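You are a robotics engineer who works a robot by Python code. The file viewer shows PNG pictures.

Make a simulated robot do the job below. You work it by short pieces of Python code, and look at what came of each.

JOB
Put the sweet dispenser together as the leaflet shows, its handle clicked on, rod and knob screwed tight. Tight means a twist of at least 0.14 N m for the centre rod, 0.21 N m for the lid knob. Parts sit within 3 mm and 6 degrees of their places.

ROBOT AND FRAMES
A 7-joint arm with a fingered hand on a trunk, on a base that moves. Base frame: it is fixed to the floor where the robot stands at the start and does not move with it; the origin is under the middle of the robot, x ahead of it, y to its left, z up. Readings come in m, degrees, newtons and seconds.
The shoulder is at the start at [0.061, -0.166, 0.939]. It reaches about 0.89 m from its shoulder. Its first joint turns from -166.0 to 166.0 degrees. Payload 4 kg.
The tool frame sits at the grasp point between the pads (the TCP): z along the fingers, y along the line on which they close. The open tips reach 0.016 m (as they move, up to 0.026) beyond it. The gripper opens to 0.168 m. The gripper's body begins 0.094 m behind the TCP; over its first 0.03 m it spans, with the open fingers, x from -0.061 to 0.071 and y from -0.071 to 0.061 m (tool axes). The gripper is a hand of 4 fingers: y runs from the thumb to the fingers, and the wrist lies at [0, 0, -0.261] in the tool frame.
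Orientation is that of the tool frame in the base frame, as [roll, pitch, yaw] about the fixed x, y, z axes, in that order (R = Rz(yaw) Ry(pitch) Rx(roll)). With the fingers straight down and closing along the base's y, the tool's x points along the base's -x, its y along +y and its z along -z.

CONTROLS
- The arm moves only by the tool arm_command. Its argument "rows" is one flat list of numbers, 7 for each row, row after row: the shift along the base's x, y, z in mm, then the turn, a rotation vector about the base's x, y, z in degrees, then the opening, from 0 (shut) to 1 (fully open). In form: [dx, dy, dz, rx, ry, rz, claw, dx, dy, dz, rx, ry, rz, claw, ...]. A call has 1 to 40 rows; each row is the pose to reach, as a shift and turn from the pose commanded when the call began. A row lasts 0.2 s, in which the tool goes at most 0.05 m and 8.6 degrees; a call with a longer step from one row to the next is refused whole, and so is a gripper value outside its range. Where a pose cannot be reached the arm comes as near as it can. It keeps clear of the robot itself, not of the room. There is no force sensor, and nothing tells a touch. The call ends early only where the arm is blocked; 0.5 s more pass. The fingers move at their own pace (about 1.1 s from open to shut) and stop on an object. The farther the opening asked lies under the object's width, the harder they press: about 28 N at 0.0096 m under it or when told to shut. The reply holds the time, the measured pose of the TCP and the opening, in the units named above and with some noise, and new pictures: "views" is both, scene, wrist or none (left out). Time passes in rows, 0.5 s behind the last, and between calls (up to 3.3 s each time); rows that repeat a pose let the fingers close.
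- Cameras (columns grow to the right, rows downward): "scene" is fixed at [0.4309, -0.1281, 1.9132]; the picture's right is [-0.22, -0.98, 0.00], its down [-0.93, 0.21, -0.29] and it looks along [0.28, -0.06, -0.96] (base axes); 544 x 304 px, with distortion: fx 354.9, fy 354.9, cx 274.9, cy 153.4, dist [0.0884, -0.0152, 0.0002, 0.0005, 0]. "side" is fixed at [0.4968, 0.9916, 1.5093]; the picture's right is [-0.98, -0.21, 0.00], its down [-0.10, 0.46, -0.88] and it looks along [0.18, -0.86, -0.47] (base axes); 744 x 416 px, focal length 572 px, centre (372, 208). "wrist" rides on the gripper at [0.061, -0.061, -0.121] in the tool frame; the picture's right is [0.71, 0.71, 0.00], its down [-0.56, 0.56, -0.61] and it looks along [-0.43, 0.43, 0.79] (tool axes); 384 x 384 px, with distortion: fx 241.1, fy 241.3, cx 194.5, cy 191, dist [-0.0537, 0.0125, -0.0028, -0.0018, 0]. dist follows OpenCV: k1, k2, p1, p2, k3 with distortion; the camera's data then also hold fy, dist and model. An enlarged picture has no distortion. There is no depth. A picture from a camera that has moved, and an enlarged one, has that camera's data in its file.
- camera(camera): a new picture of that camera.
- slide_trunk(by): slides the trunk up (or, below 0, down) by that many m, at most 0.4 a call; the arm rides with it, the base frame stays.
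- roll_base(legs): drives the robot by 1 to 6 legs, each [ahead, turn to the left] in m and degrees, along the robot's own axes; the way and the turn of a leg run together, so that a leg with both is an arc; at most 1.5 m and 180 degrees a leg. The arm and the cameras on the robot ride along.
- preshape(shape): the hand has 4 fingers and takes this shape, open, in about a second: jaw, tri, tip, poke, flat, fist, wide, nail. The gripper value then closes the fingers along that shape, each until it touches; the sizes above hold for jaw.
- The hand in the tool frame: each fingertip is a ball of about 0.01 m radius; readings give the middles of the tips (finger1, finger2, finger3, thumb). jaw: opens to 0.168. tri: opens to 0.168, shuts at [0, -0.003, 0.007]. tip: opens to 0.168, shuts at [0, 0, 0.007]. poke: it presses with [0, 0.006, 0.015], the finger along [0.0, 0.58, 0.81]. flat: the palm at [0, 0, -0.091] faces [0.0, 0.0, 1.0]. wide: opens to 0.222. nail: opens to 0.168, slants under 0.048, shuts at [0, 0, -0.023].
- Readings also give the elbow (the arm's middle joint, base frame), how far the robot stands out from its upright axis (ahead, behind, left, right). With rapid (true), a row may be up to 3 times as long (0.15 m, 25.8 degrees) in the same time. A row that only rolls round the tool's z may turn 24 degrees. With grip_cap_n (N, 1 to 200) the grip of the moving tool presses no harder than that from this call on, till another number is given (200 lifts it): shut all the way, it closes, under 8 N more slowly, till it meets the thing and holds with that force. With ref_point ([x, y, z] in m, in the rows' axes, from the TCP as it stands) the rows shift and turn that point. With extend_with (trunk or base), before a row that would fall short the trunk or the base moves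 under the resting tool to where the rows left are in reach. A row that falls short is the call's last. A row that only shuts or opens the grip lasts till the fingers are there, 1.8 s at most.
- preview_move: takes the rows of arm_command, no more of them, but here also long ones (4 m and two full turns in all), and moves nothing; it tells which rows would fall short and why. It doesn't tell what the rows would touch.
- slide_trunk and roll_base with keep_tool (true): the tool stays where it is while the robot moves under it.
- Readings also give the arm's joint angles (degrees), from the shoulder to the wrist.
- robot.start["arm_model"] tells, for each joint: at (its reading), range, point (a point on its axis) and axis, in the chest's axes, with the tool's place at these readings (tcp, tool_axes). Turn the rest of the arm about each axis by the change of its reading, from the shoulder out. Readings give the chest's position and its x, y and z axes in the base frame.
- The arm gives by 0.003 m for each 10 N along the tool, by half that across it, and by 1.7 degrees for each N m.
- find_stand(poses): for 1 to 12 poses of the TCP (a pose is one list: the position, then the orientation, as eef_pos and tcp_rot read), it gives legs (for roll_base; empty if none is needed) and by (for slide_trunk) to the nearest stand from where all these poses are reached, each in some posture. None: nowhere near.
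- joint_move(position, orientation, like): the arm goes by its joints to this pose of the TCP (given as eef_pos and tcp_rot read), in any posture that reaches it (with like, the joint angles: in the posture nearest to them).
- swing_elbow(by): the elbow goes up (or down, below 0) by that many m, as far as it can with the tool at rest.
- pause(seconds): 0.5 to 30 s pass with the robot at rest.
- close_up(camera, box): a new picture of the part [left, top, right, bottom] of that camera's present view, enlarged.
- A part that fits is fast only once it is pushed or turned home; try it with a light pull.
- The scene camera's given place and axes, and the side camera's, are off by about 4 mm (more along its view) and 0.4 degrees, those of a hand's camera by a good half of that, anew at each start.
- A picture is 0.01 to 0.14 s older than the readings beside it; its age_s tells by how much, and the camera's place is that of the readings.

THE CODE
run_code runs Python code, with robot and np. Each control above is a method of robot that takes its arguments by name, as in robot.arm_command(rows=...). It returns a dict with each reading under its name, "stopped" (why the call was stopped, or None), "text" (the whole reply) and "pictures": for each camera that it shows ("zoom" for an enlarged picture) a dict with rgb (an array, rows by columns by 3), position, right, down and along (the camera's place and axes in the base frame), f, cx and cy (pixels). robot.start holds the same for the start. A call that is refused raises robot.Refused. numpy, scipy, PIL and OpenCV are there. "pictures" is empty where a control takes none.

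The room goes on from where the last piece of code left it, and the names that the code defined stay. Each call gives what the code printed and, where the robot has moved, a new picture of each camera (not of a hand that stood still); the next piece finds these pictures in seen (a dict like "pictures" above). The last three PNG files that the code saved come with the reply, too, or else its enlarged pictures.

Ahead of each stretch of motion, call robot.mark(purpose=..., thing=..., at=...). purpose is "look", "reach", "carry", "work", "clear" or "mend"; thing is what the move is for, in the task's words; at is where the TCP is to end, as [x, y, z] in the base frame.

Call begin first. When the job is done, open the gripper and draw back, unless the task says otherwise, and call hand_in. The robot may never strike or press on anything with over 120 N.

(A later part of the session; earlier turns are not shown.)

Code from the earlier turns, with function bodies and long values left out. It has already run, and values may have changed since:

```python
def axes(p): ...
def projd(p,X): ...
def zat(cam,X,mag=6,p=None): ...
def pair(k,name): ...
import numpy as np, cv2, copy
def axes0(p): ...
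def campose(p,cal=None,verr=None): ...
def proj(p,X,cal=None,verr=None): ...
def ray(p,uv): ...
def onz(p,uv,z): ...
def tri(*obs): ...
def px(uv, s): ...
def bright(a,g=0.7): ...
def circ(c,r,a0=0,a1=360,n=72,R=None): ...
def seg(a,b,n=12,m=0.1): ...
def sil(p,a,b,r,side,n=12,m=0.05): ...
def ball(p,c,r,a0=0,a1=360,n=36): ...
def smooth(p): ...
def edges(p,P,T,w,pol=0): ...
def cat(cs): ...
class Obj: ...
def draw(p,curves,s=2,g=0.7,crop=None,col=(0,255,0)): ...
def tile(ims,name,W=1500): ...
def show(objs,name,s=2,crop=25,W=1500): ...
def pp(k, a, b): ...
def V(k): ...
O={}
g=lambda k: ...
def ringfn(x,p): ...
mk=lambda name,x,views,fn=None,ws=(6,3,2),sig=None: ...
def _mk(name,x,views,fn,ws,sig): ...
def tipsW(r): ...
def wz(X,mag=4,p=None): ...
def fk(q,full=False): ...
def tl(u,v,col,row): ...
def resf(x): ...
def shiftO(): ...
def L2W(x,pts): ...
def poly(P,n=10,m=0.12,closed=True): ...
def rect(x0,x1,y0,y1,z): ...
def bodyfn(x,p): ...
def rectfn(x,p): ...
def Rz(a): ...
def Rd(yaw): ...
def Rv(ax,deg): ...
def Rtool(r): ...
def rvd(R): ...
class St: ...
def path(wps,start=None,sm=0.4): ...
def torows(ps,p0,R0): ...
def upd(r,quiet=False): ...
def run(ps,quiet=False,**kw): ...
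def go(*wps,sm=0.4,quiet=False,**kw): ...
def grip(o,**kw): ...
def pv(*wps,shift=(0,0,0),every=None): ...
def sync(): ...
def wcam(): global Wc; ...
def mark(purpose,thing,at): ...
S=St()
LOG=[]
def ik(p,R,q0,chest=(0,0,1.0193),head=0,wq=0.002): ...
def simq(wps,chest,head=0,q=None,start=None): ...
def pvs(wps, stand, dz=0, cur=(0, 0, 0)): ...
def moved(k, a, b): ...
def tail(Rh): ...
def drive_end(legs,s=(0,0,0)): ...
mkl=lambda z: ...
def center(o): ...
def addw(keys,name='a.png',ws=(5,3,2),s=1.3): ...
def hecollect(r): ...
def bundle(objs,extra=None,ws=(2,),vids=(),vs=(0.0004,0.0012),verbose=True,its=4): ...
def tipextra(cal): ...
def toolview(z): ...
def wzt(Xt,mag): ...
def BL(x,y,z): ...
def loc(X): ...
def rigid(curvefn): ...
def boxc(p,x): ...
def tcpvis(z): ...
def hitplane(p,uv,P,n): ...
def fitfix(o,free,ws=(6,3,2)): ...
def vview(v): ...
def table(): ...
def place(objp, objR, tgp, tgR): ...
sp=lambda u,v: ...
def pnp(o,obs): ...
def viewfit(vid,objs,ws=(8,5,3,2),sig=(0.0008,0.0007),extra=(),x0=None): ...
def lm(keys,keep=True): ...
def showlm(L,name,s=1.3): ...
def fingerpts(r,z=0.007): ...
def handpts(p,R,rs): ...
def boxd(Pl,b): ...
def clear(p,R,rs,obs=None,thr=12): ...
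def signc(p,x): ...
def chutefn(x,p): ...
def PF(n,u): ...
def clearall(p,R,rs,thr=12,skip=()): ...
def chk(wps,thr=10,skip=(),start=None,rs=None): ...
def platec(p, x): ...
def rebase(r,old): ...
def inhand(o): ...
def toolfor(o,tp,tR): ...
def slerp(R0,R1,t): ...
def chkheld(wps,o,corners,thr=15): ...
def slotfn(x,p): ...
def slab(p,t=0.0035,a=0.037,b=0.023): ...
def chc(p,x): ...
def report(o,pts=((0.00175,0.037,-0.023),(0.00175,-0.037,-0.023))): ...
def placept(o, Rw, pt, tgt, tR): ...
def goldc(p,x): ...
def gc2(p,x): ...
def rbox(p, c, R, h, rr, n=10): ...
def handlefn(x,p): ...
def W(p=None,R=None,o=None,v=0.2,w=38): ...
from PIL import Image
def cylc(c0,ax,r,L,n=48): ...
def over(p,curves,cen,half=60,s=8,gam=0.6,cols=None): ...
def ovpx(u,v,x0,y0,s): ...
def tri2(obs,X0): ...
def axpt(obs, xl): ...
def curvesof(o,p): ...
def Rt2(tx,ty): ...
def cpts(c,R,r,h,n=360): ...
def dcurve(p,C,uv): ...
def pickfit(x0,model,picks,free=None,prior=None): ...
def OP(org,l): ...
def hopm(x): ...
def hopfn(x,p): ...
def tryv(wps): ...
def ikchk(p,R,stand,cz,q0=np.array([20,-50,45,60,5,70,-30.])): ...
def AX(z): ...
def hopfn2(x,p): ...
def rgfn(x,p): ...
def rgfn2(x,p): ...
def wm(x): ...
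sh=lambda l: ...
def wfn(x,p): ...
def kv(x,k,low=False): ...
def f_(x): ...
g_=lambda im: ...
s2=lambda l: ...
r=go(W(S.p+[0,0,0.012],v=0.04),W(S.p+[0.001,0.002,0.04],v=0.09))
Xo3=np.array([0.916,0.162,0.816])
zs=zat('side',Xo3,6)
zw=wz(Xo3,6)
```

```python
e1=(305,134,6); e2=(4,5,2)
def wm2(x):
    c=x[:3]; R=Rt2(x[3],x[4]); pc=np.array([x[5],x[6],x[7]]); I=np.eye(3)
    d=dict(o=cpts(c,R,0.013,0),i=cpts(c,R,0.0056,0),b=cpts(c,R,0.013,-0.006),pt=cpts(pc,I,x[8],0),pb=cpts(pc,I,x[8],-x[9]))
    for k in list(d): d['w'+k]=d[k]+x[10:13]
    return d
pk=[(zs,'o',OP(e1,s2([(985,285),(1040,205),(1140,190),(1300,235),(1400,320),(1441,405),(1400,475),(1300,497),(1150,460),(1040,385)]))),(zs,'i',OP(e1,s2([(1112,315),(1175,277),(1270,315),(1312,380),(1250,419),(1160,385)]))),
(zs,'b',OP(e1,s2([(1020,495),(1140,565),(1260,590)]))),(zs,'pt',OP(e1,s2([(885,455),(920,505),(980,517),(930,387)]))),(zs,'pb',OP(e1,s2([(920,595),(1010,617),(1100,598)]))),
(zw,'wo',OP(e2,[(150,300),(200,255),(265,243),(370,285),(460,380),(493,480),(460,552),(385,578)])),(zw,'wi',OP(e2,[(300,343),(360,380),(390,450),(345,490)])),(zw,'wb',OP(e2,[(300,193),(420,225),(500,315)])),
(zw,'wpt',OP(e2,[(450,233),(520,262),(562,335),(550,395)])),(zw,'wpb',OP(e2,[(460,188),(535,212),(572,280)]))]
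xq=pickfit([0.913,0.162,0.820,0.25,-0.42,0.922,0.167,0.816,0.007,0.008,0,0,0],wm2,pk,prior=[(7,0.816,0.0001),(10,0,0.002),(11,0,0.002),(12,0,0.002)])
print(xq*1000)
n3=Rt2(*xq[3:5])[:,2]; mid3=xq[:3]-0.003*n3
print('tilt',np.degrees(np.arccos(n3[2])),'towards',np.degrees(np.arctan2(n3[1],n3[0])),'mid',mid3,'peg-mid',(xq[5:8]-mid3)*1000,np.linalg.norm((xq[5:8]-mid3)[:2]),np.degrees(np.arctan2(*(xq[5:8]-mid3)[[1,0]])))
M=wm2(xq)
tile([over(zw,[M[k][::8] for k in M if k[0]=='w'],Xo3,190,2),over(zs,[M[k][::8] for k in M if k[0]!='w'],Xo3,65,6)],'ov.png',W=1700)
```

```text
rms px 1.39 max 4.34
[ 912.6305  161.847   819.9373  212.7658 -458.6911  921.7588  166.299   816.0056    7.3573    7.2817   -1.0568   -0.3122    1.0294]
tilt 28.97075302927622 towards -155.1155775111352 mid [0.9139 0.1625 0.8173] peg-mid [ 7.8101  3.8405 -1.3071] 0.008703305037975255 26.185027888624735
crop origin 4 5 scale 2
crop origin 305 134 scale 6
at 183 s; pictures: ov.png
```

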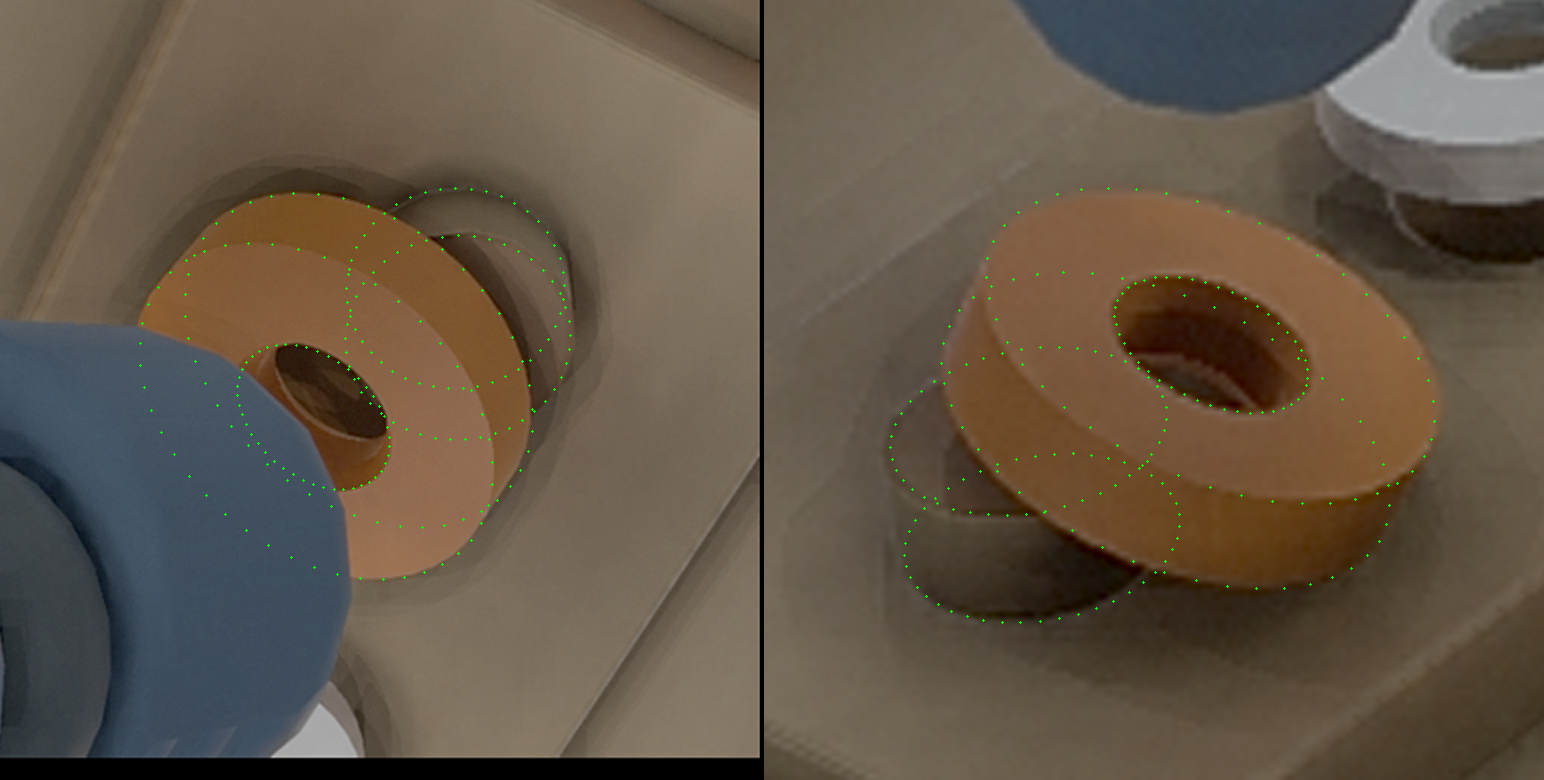

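```python
sc=robot.camera(camera='scene')['pictures']['scene']; sc['cam']='scene'; sd=robot.camera(camera='side')['pictures']['side']; sd['cam']='side'
s0_=robot.start['pictures']['scene']; s0_=dict(s0_); s0_['cam']='scene'
Image.fromarray(g_(s0_['rgb'][:200,:260])).resize((1300,1000),Image.BICUBIC).save('ov.png')
print(tri2([(s0_,(112,110)),(sd,(162,343))],np.array([1.0,0.3,0.8])))
print(tri2([(s0_,(80,22)),(sd,(67,200))],np.array([1.1,0.3,1.0])))
print(np.asarray(onz(s0_,(120,62),0.80)))
zb_=zat('side',np.array([1.058,0.119,0.81]),6); zbc=zat('scene',np.array([1.058,0.119,0.81]),6)
tile([over(zb_,[],np.array([1.058,0.119,0.81]),190,2),over(zbc,[],np.array([1.058,0.119,0.81]),125,3)],'ov2.png',W=1700)
```

```text
(array([1.0298, 0.2935, 0.8044]), array([ 0.2033,  0.6286, -0.3183, -0.1748]))
(array([1.1794, 0.2557, 1.0589]), array([-0.3471, -0.8514,  0.4781,  0.39  ]))
[1.2124 0.2521 0.8   ]
crop origin 181 8 scale 2
crop origin 141 44 scale 3
at 183 s; pictures: ov.png, ov2.png
```

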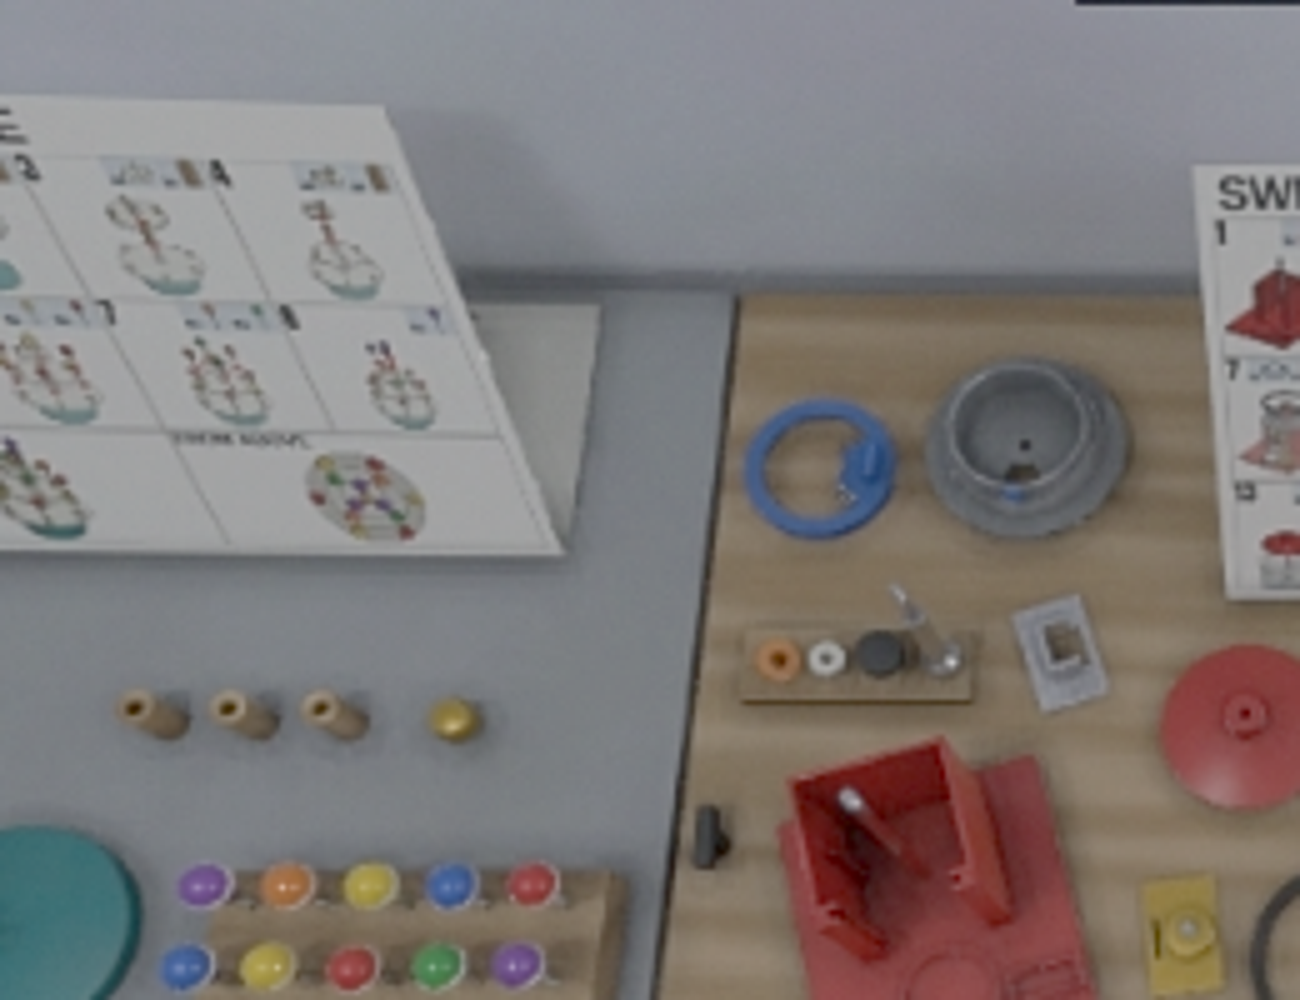

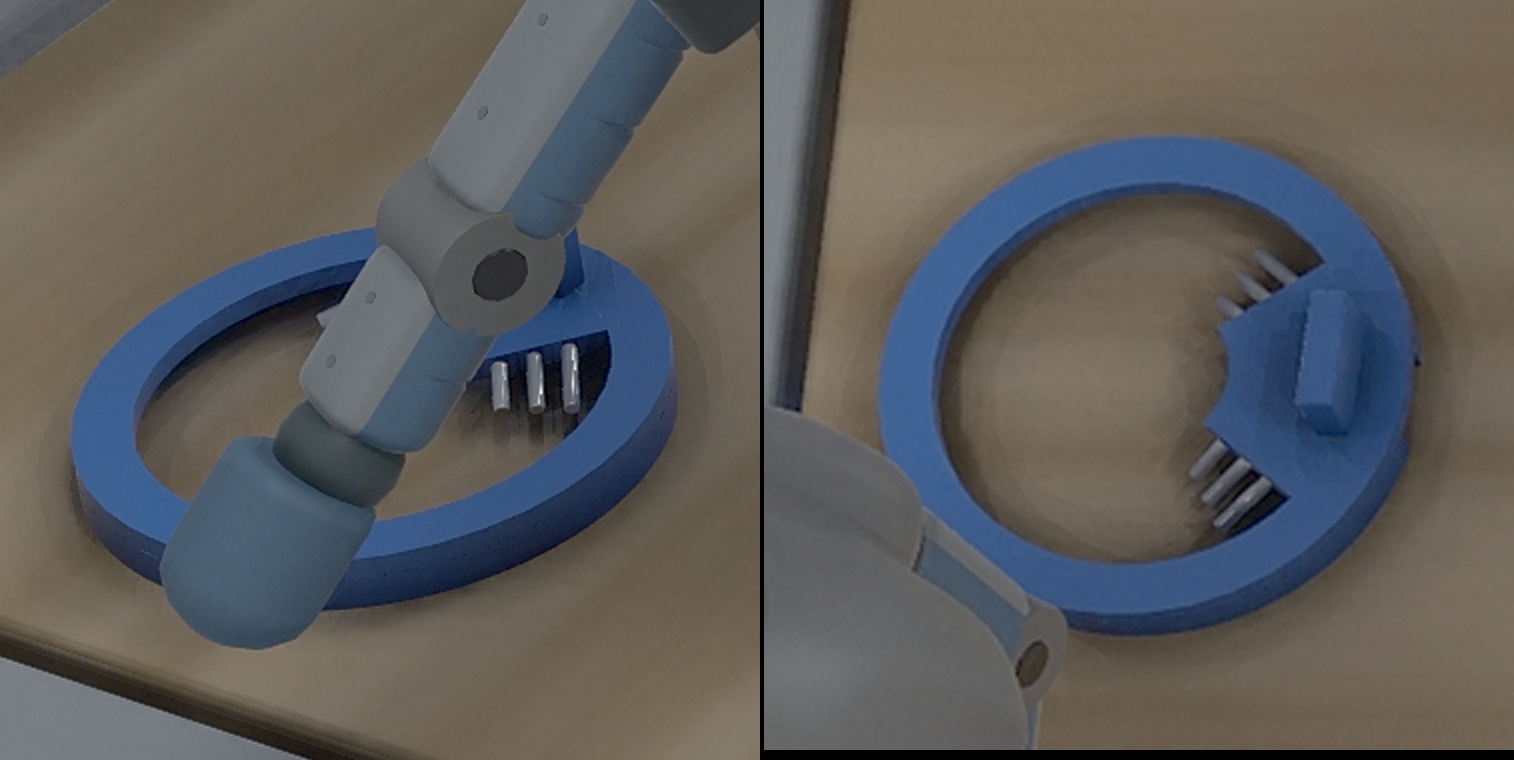

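```python
ux=np.array([np.cos(np.radians(26)),np.sin(np.radians(26)),0]); 
Rp=Rd(-154); TB=np.array([-0.0933,0,0.007])
def ballat(x,z): return np.r_[(mid3+ux*x/1000)[:2],z]-Rp@TB
print(Rp@TB)
p0_=ballat(6,0.8347+0.008)
wps=[W(p0_+[-0.01,-0.005,0.016],Rp,v=0.15),W(p0_,v=0.06)]
print(pv(*wps)); chk(wps,thr=20,rs=[0.0933]*4)
mark('mend','orange washer',p0_)
r=robot.preshape(shape='jaw'); S.o=0.168; upd(r)
r=go(*wps); hecollect(r)
zs=zat('side',Xo3+[0,0,0.01],6); zw=wz(Xo3+[0,0,0.008],6)
tile([over(zw,[M[k][::8] for k in M if k[0]!='w'],Xo3+[0,0,0.008],190,2),over(zs,[M[k][::8] for k in M if k[0]!='w'],Xo3+[0,0,0.01],95,4)],'ov.png',W=1700)
```

```text
[-0.0839 -0.0409 -0.007 ]
every row is in reach
clearance {'f3-crod': (18.8, 1), 'f3-knob': (19.7, 2), 'f2-blue': (11.2, 7)} rows 7
t 183.9 stop None tcp [0.9161 0.1624 0.8706] err mm [-1.8  0.5  0.4] deg [-0.13 -0.16 -0.2 ] open 0.1672
  q [34.4, -68.8, 44.8, 80.1, 0.1, 55.1, 60.2] chest [0.31, 0.1317, 1.103] tips [[96.4, 0.6, 6.1], [0.0, 88.9, 8.0], [-94.3, 0.2, 5.9], [-0.1, -86.6, 10.1]]
t 185.8 stop None tcp [0.9997 0.2063 0.8478] err mm [-3.5  0.3 -1.9] deg [-0.18  0.14  0.  ] open 0.1671
  q [16.0, -48.7, 59.7, 56.7, 0.2, 63.9, 83.1] chest [0.3115, 0.1314, 1.1031] tips [[93.6, 0.4, 6.7], [-0.5, 92.5, 6.9], [-93.3, 0.1, 6.9], [0.1, -93.7, 7.0]]
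crop origin 6 2 scale 2
crop origin 275 104 scale 4
at 186 s; pictures: scene, wrist, side, ov.png
```

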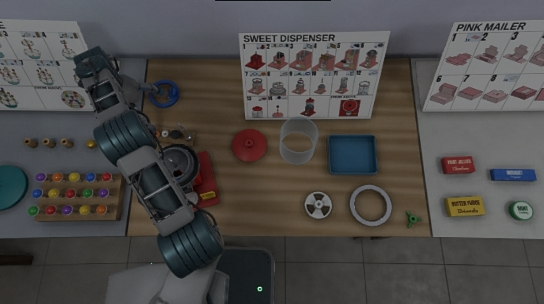

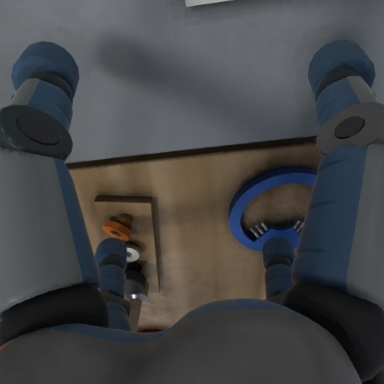

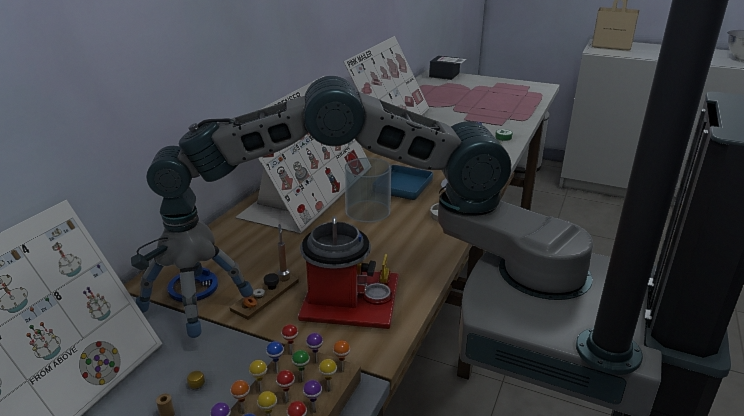

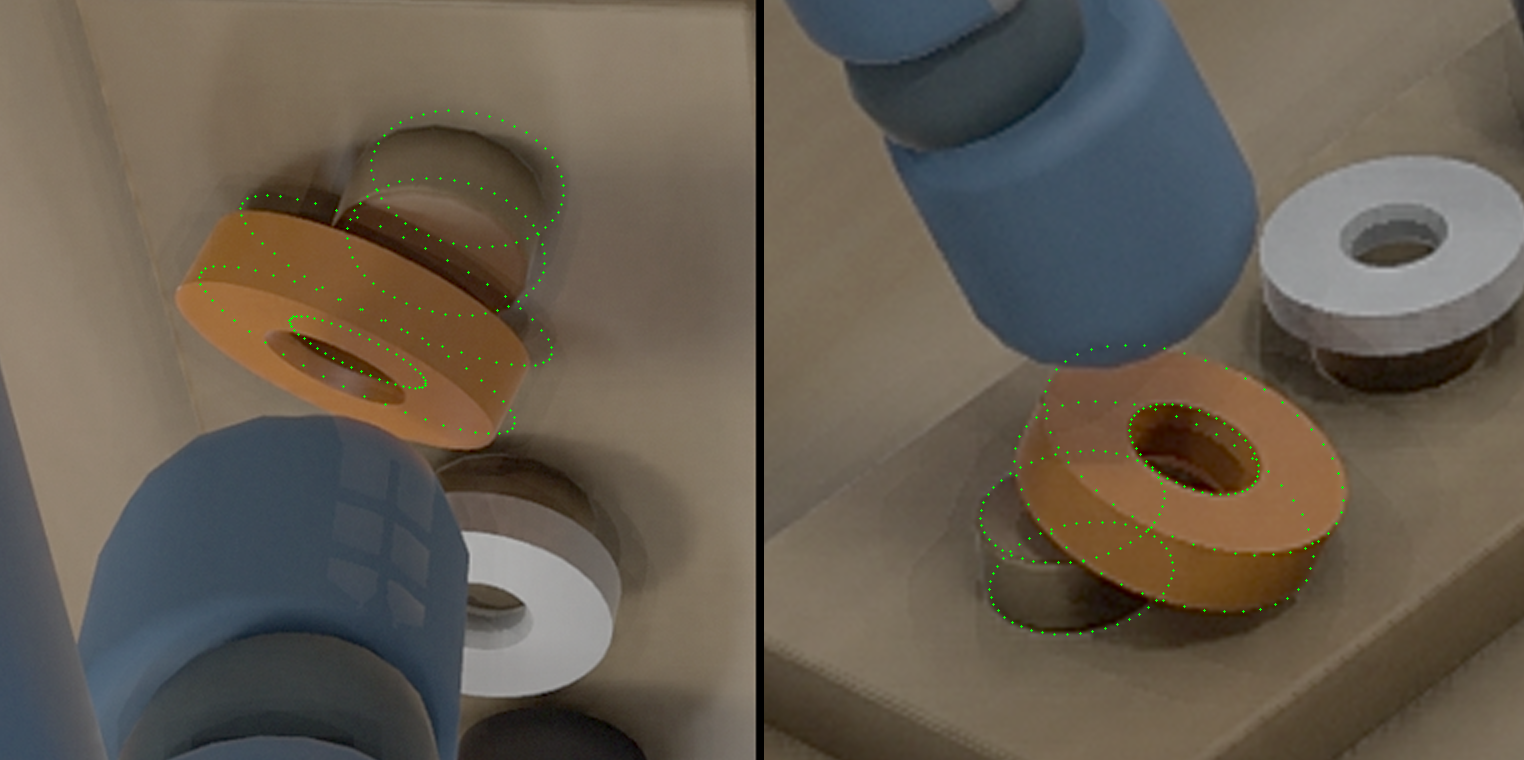

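```python
oo4=Obj('orange',np.r_[xq[:5],0.013,0.0056,0.006],wfn,[zs]); fitfix(oo4,[0,2,3,4],ws=(3,2))
ww4=Obj('ww',np.r_[0.9076,0.1316,0.820,0,0,0.011,0.0043,0.004],wfn,[zs]); fitfix(ww4,[0,1],ws=(5,3,2))
O['orange']=oo4; O['ww']=ww4
viewfit(S.n,[],extra=[(oo4,zw),(ww4,zw)],ws=(20,14,8,4,2),sig=(0.0015,0.0007))
pt,Rt_=tcpvis(zw)[:2]
bw=pt+Rt_@TB; print('ball',bw,'x',(bw-mid3)@ux*1000,'y',(bw-mid3)@np.array([-ux[1],ux[0],0])*1000)
def sph(p,c,r,n=50):
    v=c-np.array(p['position']); v/=np.linalg.norm(v); u1=np.cross(v,[0,0,1.]); u1/=np.linalg.norm(u1); u2=np.cross(v,u1); th=np.linspace(0,2*np.pi,n)
    return c+r*(np.outer(np.cos(th),u1)+np.outer(np.sin(th),u2))
tile([over(zw,curvesof(oo4,zw)+curvesof(ww4,zw)+[sph(zw,bw,0.0094)],Xo3+[0,0,0.008],190,2),over(zs,curvesof(oo4,zs)+curvesof(ww4,zs)+[sph(zs,bw,0.0094)],Xo3+[0,0,0.01],95,4)],'ov.png',W=1700)
```

```text
orange [ 0.9126  0.1618  0.82    0.1906 -0.4165  0.013   0.0056  0.006 ] ['side 0.10px 84/92']
ww [0.9076 0.1313 0.82   0.     0.     0.011  0.0043 0.004 ] ['side 0.14px 92/92']
view 88 [ 1.65 -1.18 -0.17] [-0.005  0.002  0.006] inl 128 / 184 vis-cmd [ 0.12  0.34 -1.51] [-0.13  0.23  0.01]
ball [0.9194 0.1654 0.8416] x 6.226325375882856 y 0.23116417102071718
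crop origin -3 10 scale 2
crop origin 275 104 scale 4
at 186 s; pictures: ov.png
```

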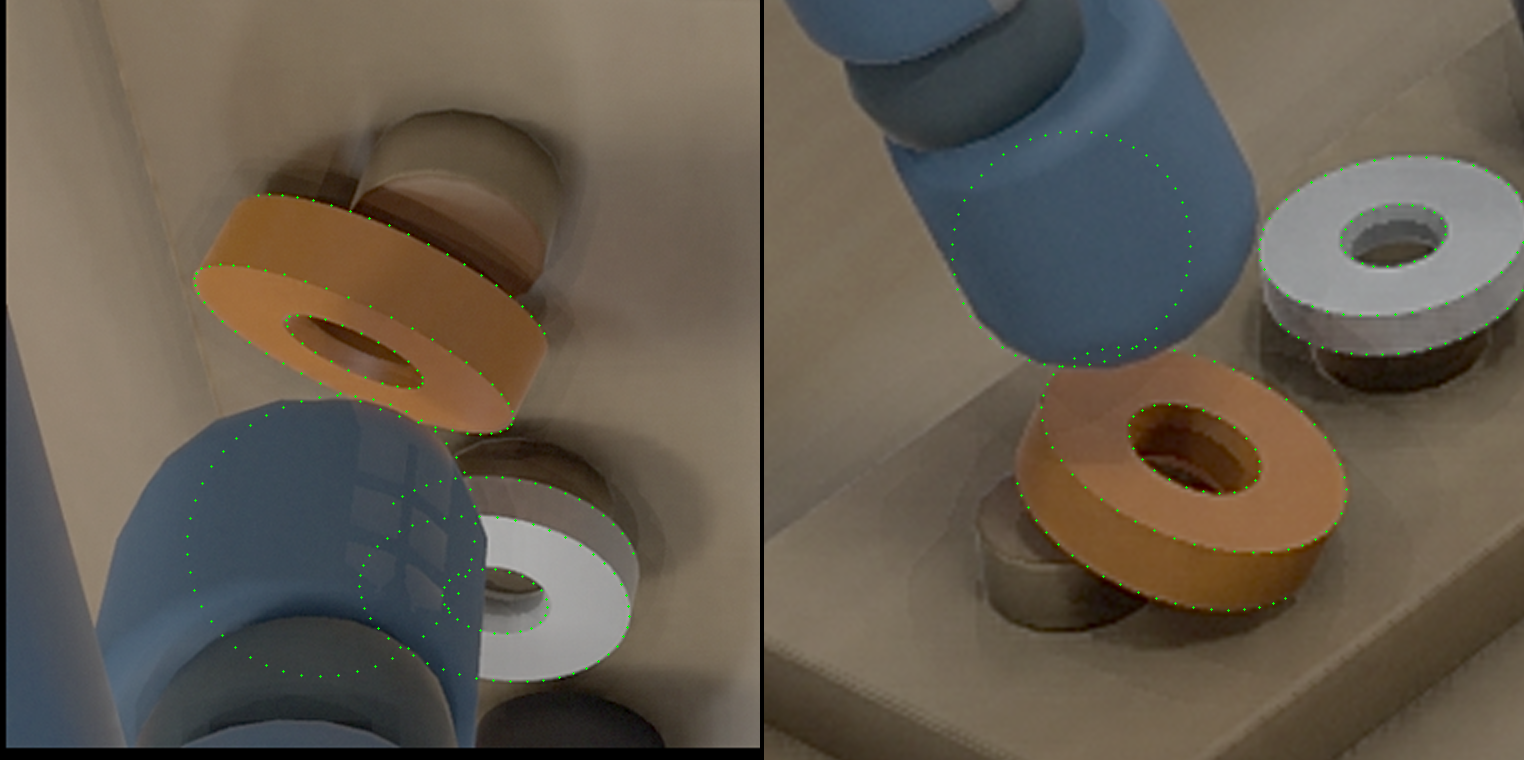

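```python
pb0=S.p.copy(); uy=np.array([-ux[1],ux[0],0])
def rel(x,z): return pb0+ux*(x-6.2)/1000-uy*0.0002+np.array([0,0,z-0.8416])
mark('mend','orange washer',rel(11.5,0.8312))
r=go(W(rel(7,0.8352),v=0.02),W(rel(11.5,0.8312),v=0.008),sm=0.0); hecollect(r)
zs=zat('side',Xo3+[0,0,0.01],6); zw=wz(Xo3+[0,0,0.008],6)
tile([over(zw,[],Xo3+[0,0,0.008],190,2),over(zs,[M['pt'][::8]],Xo3+[0,0,0.005],95,4)],'ov.png',W=1700)
```

```text
t 187.2 stop None tcp [1.0055 0.209  0.8395] err mm [-2.6  0.9  0.2] deg [-0.09  0.18  0.  ] open 0.1671
  q [14.7, -47.1, 61.5, 55.3, 0.2, 63.5, 82.8] chest [0.3115, 0.1314, 1.1031] tips [[93.6, 0.4, 6.7], [-0.5, 92.5, 6.9], [-93.3, 0.1, 6.9], [0.1, -93.7, 7.0]]
crop origin 6 2 scale 2
crop origin 276 117 scale 4
at 187 s; pictures: scene, wrist, side, ov.png
```

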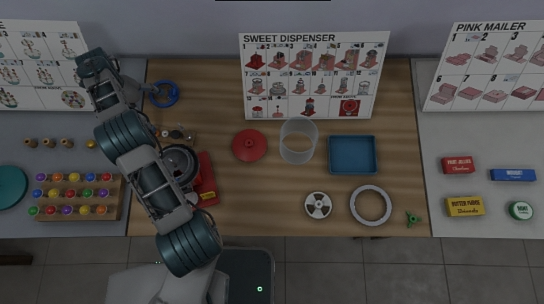

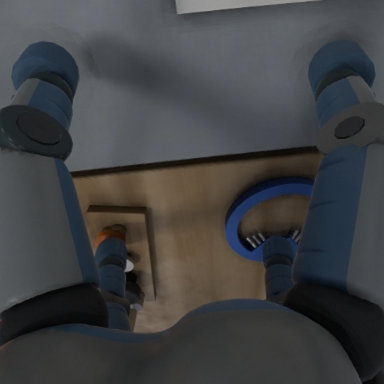

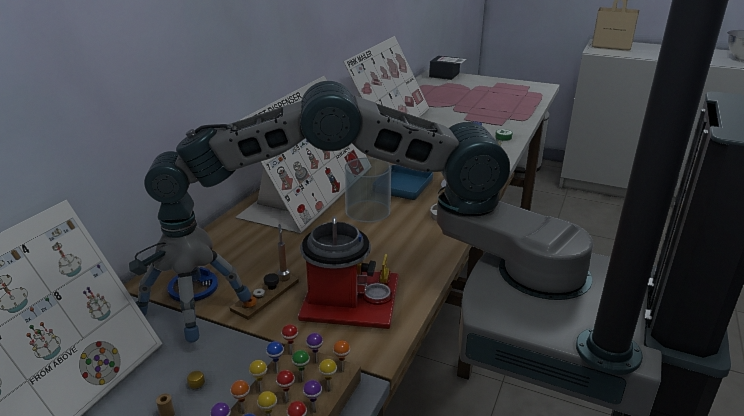

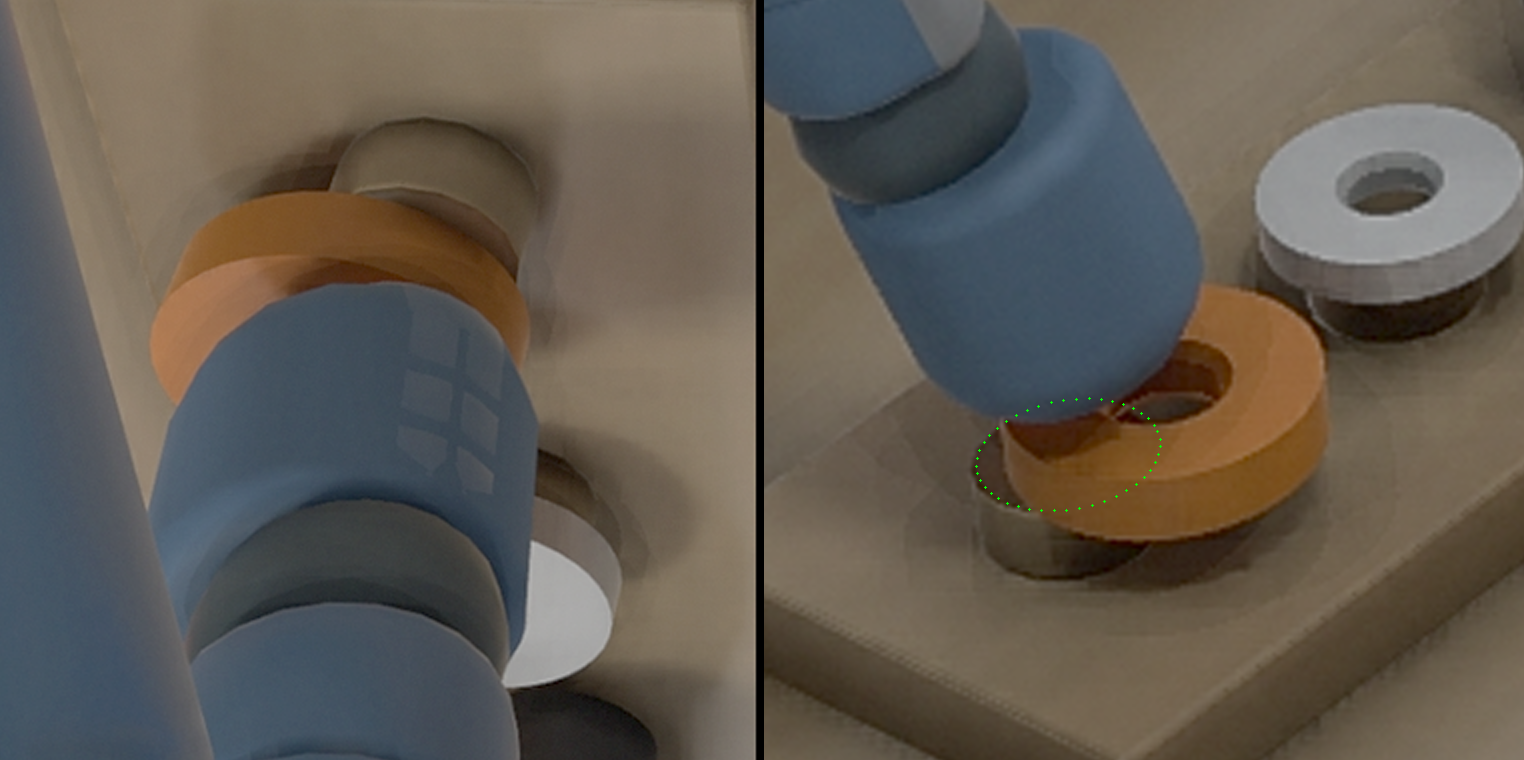

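```python
def orange_now(zs,zw,x0):
    w_=Obj('ww',ww4.x.copy(),wfn,[zs]); fitfix(w_,[0,1],ws=(5,3,2))
    o_=Obj('orange',x0.copy(),wfn,[zs]); fitfix(o_,[0,1,3,4],ws=(8,5,3,2))
    return o_
x0=np.r_[mid3[:2]+ux[:2]*0.001,0.822,0,0,0.013,0.0056,0.006]
o5=orange_now(zs,zw,x0)
viewfit(S.n,[],extra=[(o5,zw),(ww4,zw)],ws=(20,14,8,4,2),sig=(0.0015,0.0007))
pt,Rt_=tcpvis(zw)[:2]; bw=pt+Rt_@TB
print('ball x',(bw-mid3)@ux*1000,'y',(bw-mid3)@uy*1000,'z',bw[2],'washer x',(o5.x[:3]-mid3)@ux*1000,'y',(o5.x[:3]-mid3)@uy*1000,np.degrees(o5.x[3:5]))
tile([over(zw,curvesof(o5,zw)+curvesof(ww4,zw)+[sph(zw,bw,0.0094),M['pt'][::8]],Xo3+[0,0,0.008],190,2),over(zs,curvesof(o5,zs)+[sph(zs,bw,0.0094)],Xo3+[0,0,0.005],95,4)],'ov.png',W=1700)
```

```text
ww [0.9076 0.1313 0.82   0.     0.     0.011  0.0043 0.004 ] ['side 0.17px 92/92']
orange [ 0.9144  0.1629  0.822  -0.0009 -0.001   0.013   0.0056  0.006 ] ['side 0.10px 70/92']
view 89 [ 2.01 -0.95  1.02] [ 0.005  0.007 -0.002] inl 71 / 184 vis-cmd [ 0.29  0.23 -0.71] [-0.2   0.18  0.06]
ball x 11.63480083652555 y -0.2378278760389706 z 0.8319921751770881 washer x 0.6021847872187589 y 0.18300881154227158 [-0.0503 -0.0594]
crop origin -9 10 scale 2
crop origin 276 117 scale 4
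at 187 s; pictures: ov.png
```

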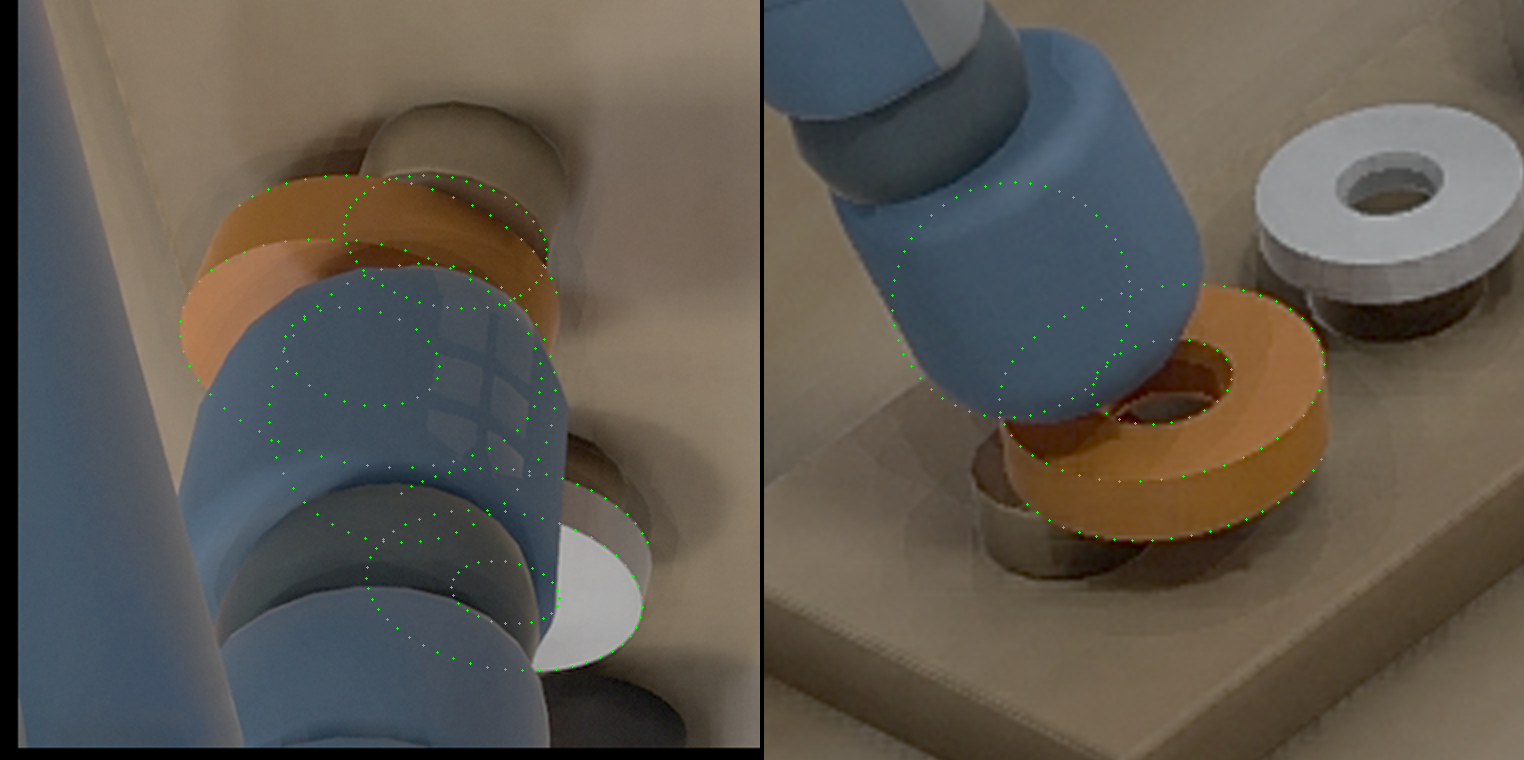

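```python
tg=S.p+ux*0.0058
mark('mend','orange washer',tg)
r=go(W(tg,v=0.008),sm=0.0); hecollect(r)
zs=zat('side',Xo3+[0,0,0.01],6); zw=wz(Xo3+[0,0,0.008],6)
x0=o5.x.copy(); x0[:3]+=ux*0.0055
tile([over(zw,[],Xo3+[0,0,0.008],190,2),over(zs,[M['pt'][::8]]+[t[0] for t in wfn(x0,zs)],Xo3+[0,0,0.005],95,4)],'ov.png',W=1700)
```

```text
t 188.2 stop None tcp [1.0103 0.2108 0.838 ] err mm [-3.   0.1 -1.3] deg [-0.09  0.18  0.1 ] open 0.1671
  q [13.4, -45.6, 62.3, 53.8, 0.2, 64.2, 82.6] chest [0.3115, 0.1314, 1.1031] tips [[93.6, 0.4, 6.7], [-0.5, 92.5, 6.9], [-93.3, 0.1, 6.9], [0.1, -93.7, 7.0]]
crop origin 6 1 scale 2
crop origin 276 117 scale 4
at 188 s; pictures: scene, wrist, side, ov.png
```

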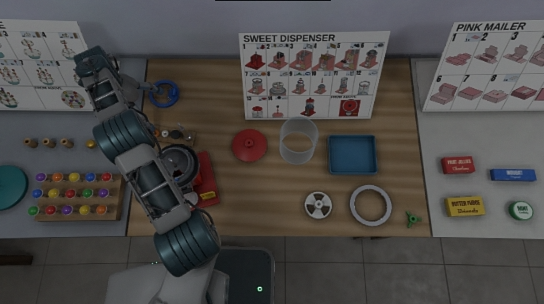

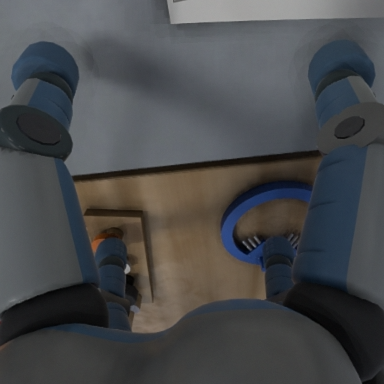

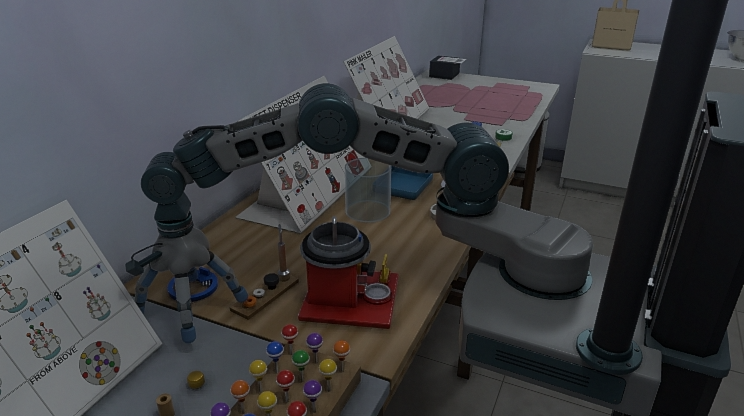

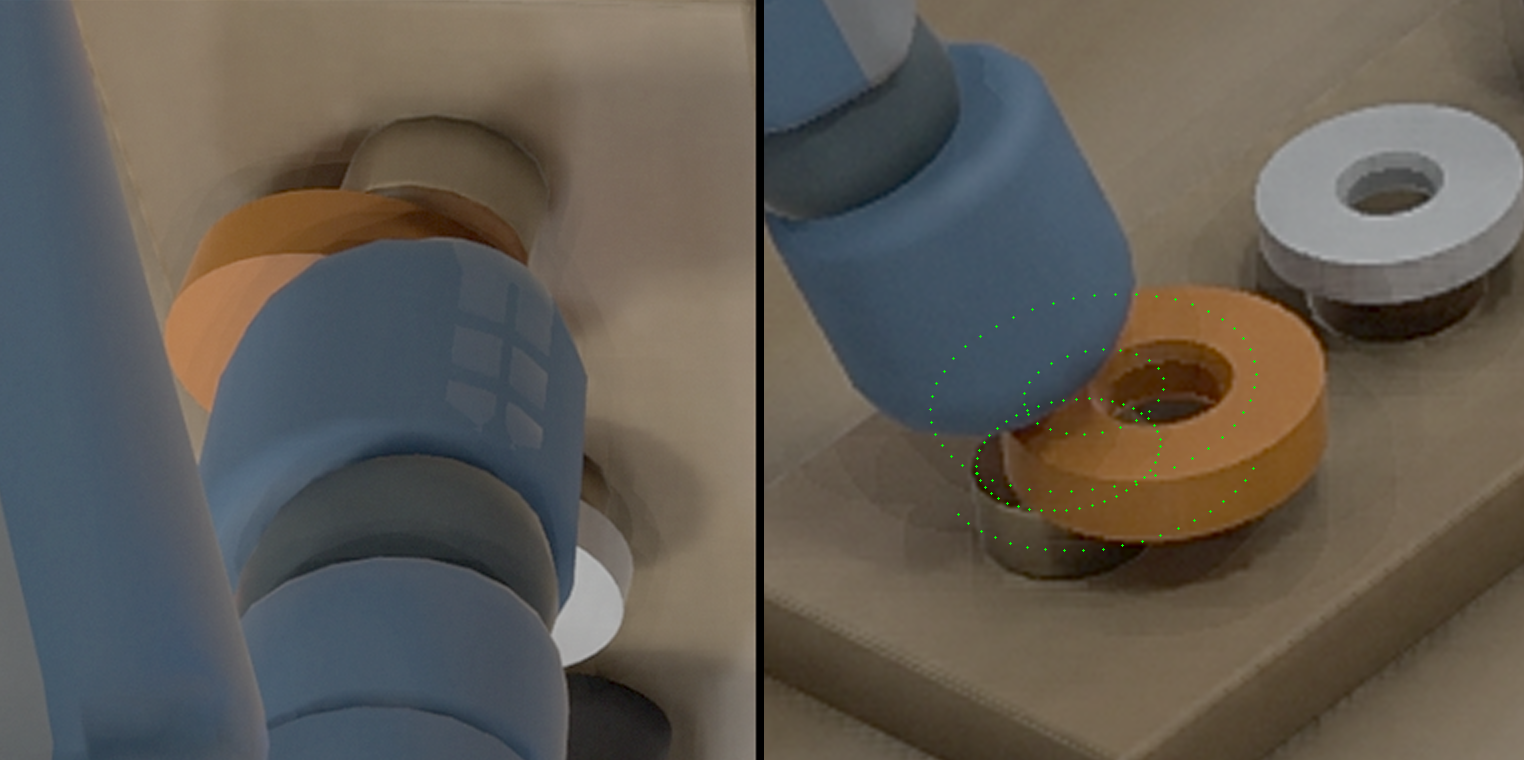

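```python
pb1=S.p.copy()
tg=pb1-ux*0.0128+[0,0,-0.0011]
mark('mend','orange washer',tg)
r=go(W(pb1-ux*0.0085,v=0.012),W(tg,v=0.008),sm=0.0); hecollect(r)
zs=zat('side',Xo3+[0,0,0.01],6); zw=wz(Xo3+[0,0,0.008],6)
tile([over(zw,[],Xo3+[0,0,0.008],190,2),over(zs,[M['pt'][::8]]+curvesof(o5,zs),Xo3+[0,0,0.005],95,4)],'ov.png',W=1700)
```

```text
t 190.0 stop None tcp [0.999  0.2047 0.8377] err mm [-2.8 -0.4 -0.5] deg [-0.18  0.14  0.  ] open 0.1671
  q [16.2, -48.8, 60.3, 57.7, 0.2, 62.2, 83.0] chest [0.3115, 0.1313, 1.1031] tips [[93.6, 0.4, 6.7], [-0.5, 92.5, 6.9], [-93.9, -0.4, 6.1], [0.1, -93.7, 7.0]]
crop origin 6 2 scale 2
crop origin 276 117 scale 4
at 190 s; pictures: scene, wrist, side, ov.png
```

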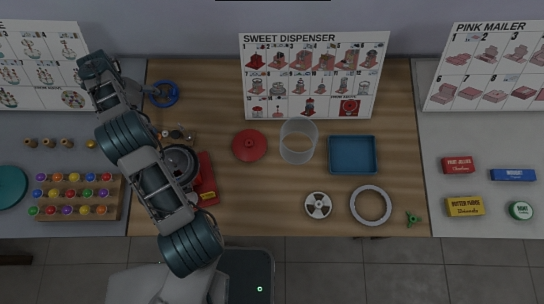

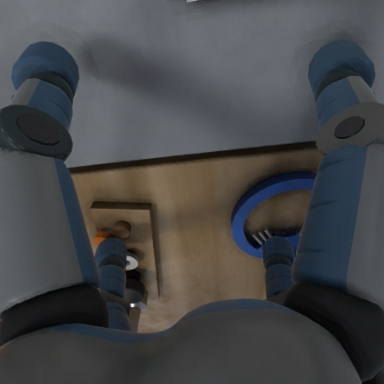

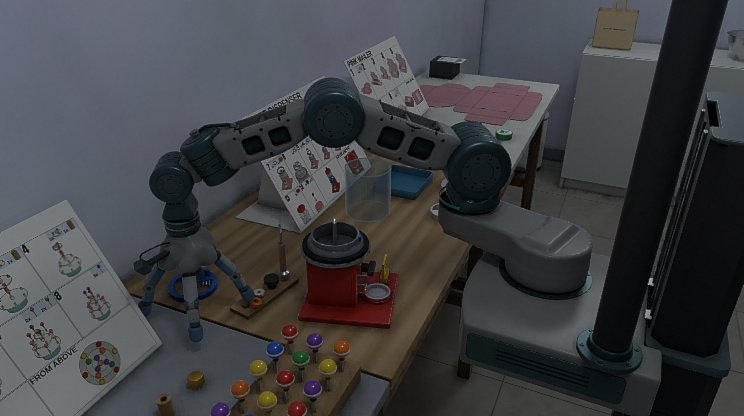

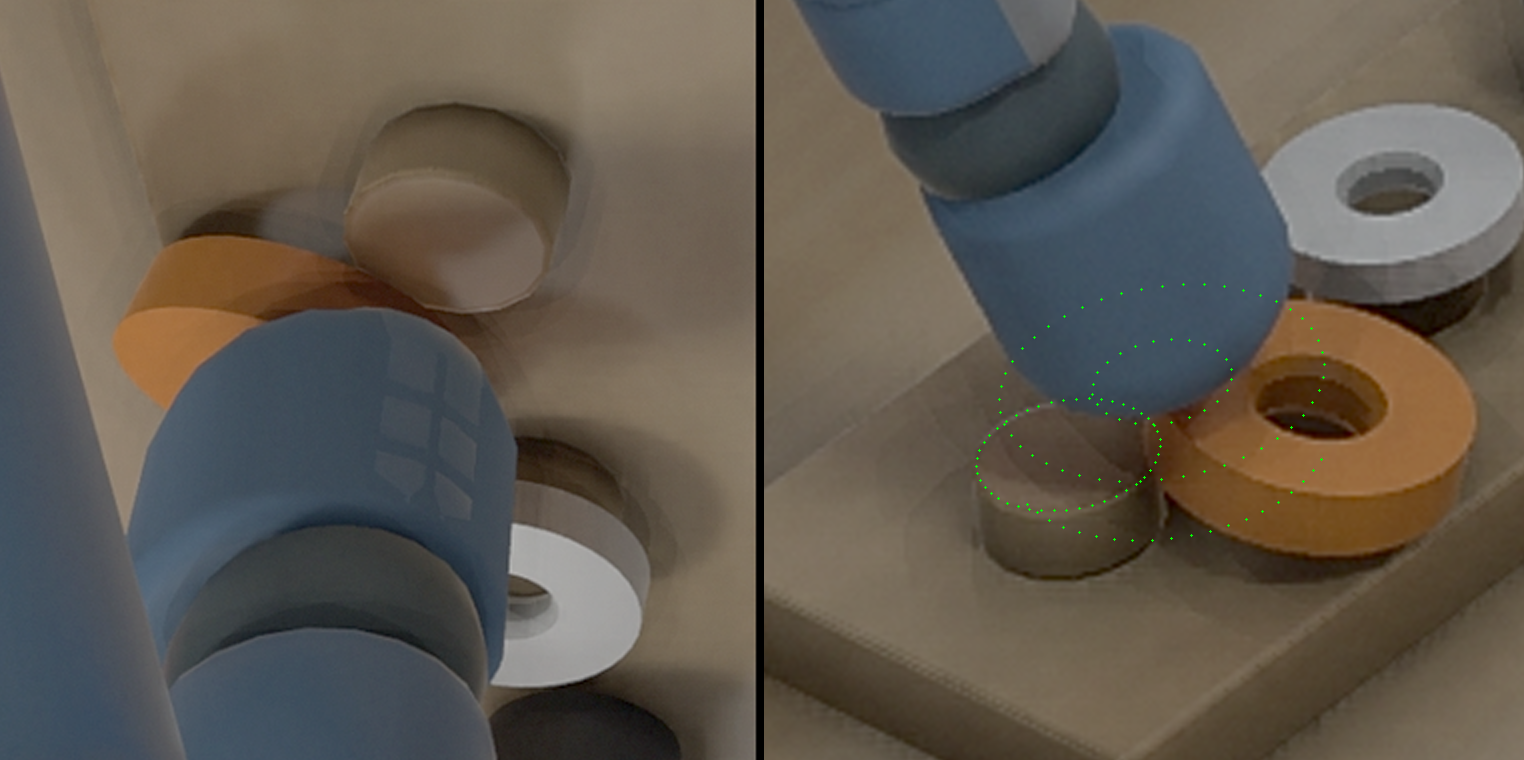

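```python
f1_=(276,117,4)
pk=[(zs,'o',OP(f1_,s2([(1300,298),(1400,322),(1460,375),(1476,420),(1440,478),(1350,497),(1250,474),(1190,440)]))),(zs,'i',OP(f1_,s2([(1252,385),(1305,354),(1365,375),(1389,410),(1335,439),(1280,425)]))),(zs,'b',OP(f1_,s2([(1200,512),(1270,545),(1340,557),(1410,545)])))]
viewfit(S.n,[],extra=[(ww4,zw)],ws=(25,14,8,4,2),sig=(0.0015,0.0007))
pk+=[(zw,'o',OP((6,2,2),[(113,345),(140,314),(190,308),(250,318),(135,385)])),(zw,'b',OP((6,2,2),[(175,243),(220,236),(300,250)]))]
x6=pickfit([0.903,0.157,0.818,0.13,-0.27,0.013,0.0056,0.006],wm,pk,free=[0,1,2,3,4])
o6=Obj('orange',x6,wfn,[zs,zw]); fitfix(o6,[0,1,2,3,4],ws=(3,2))
n6=Rt2(*o6.x[3:5])[:,2]
def xy(P): return np.round([(P-mid3)@ux*1000,(P-mid3)@uy*1000,P[2]*1000],2)
print('top centre',xy(o6.x[:3]),'tilt',np.degrees(np.arccos(n6[2])),'towards',np.degrees(np.arctan2(n6[1],n6[0])))
B_=cpts(o6.x[:3],Rt2(*o6.x[3:5]),0.013,-0.006); print('lowest',xy(B_[B_[:,2].argmin()]),'highest bottom',xy(B_[B_[:,2].argmax()]),'min dist to peg axis',np.linalg.norm((B_-xq[5:8])[:,:2],axis=1).min())
pt,Rt_=tcpvis(zw)[:2]; bw=pt+Rt_@TB; print('ball',xy(bw))
tile([over(zw,curvesof(o6,zw)+curvesof(ww4,zw)+[sph(zw,bw,0.0094),M['pt'][::8]],Xo3+[0,0,0.008],190,2),over(zs,curvesof(o6,zs)+[sph(zs,bw,0.0094),M['pt'][::8]],Xo3+[-0.005,0,0.005],95,4)],'ov.png',W=1700)
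```

```text
view 91 [ 0.19 -0.36  0.2 ] [0.002 0.001 0.   ] inl 53 / 92 vis-cmd [-0.27 -0.61 -1.21] [-0.18  0.25  0.06]
rms px 0.56 max 1.07
orange [ 0.9035  0.1577  0.8184  0.116  -0.268   0.013   0.0056  0.006 ] ['side 0.21px 78/92', 'wrist 0.30px 36/92']
top centre [-11.51   0.29 818.4 ] tilt 16.733251821088526 towards -156.60275210329027
lowest [-22.22   0.87 808.91] highest bottom [  2.64  -0.45 816.4 ] min dist to peg axis 0.006043239982497905
ball [  3.75  -0.72 830.49]
crop origin 4 5 scale 2
crop origin 291 119 scale 4
at 190 s; pictures: ov.png
```

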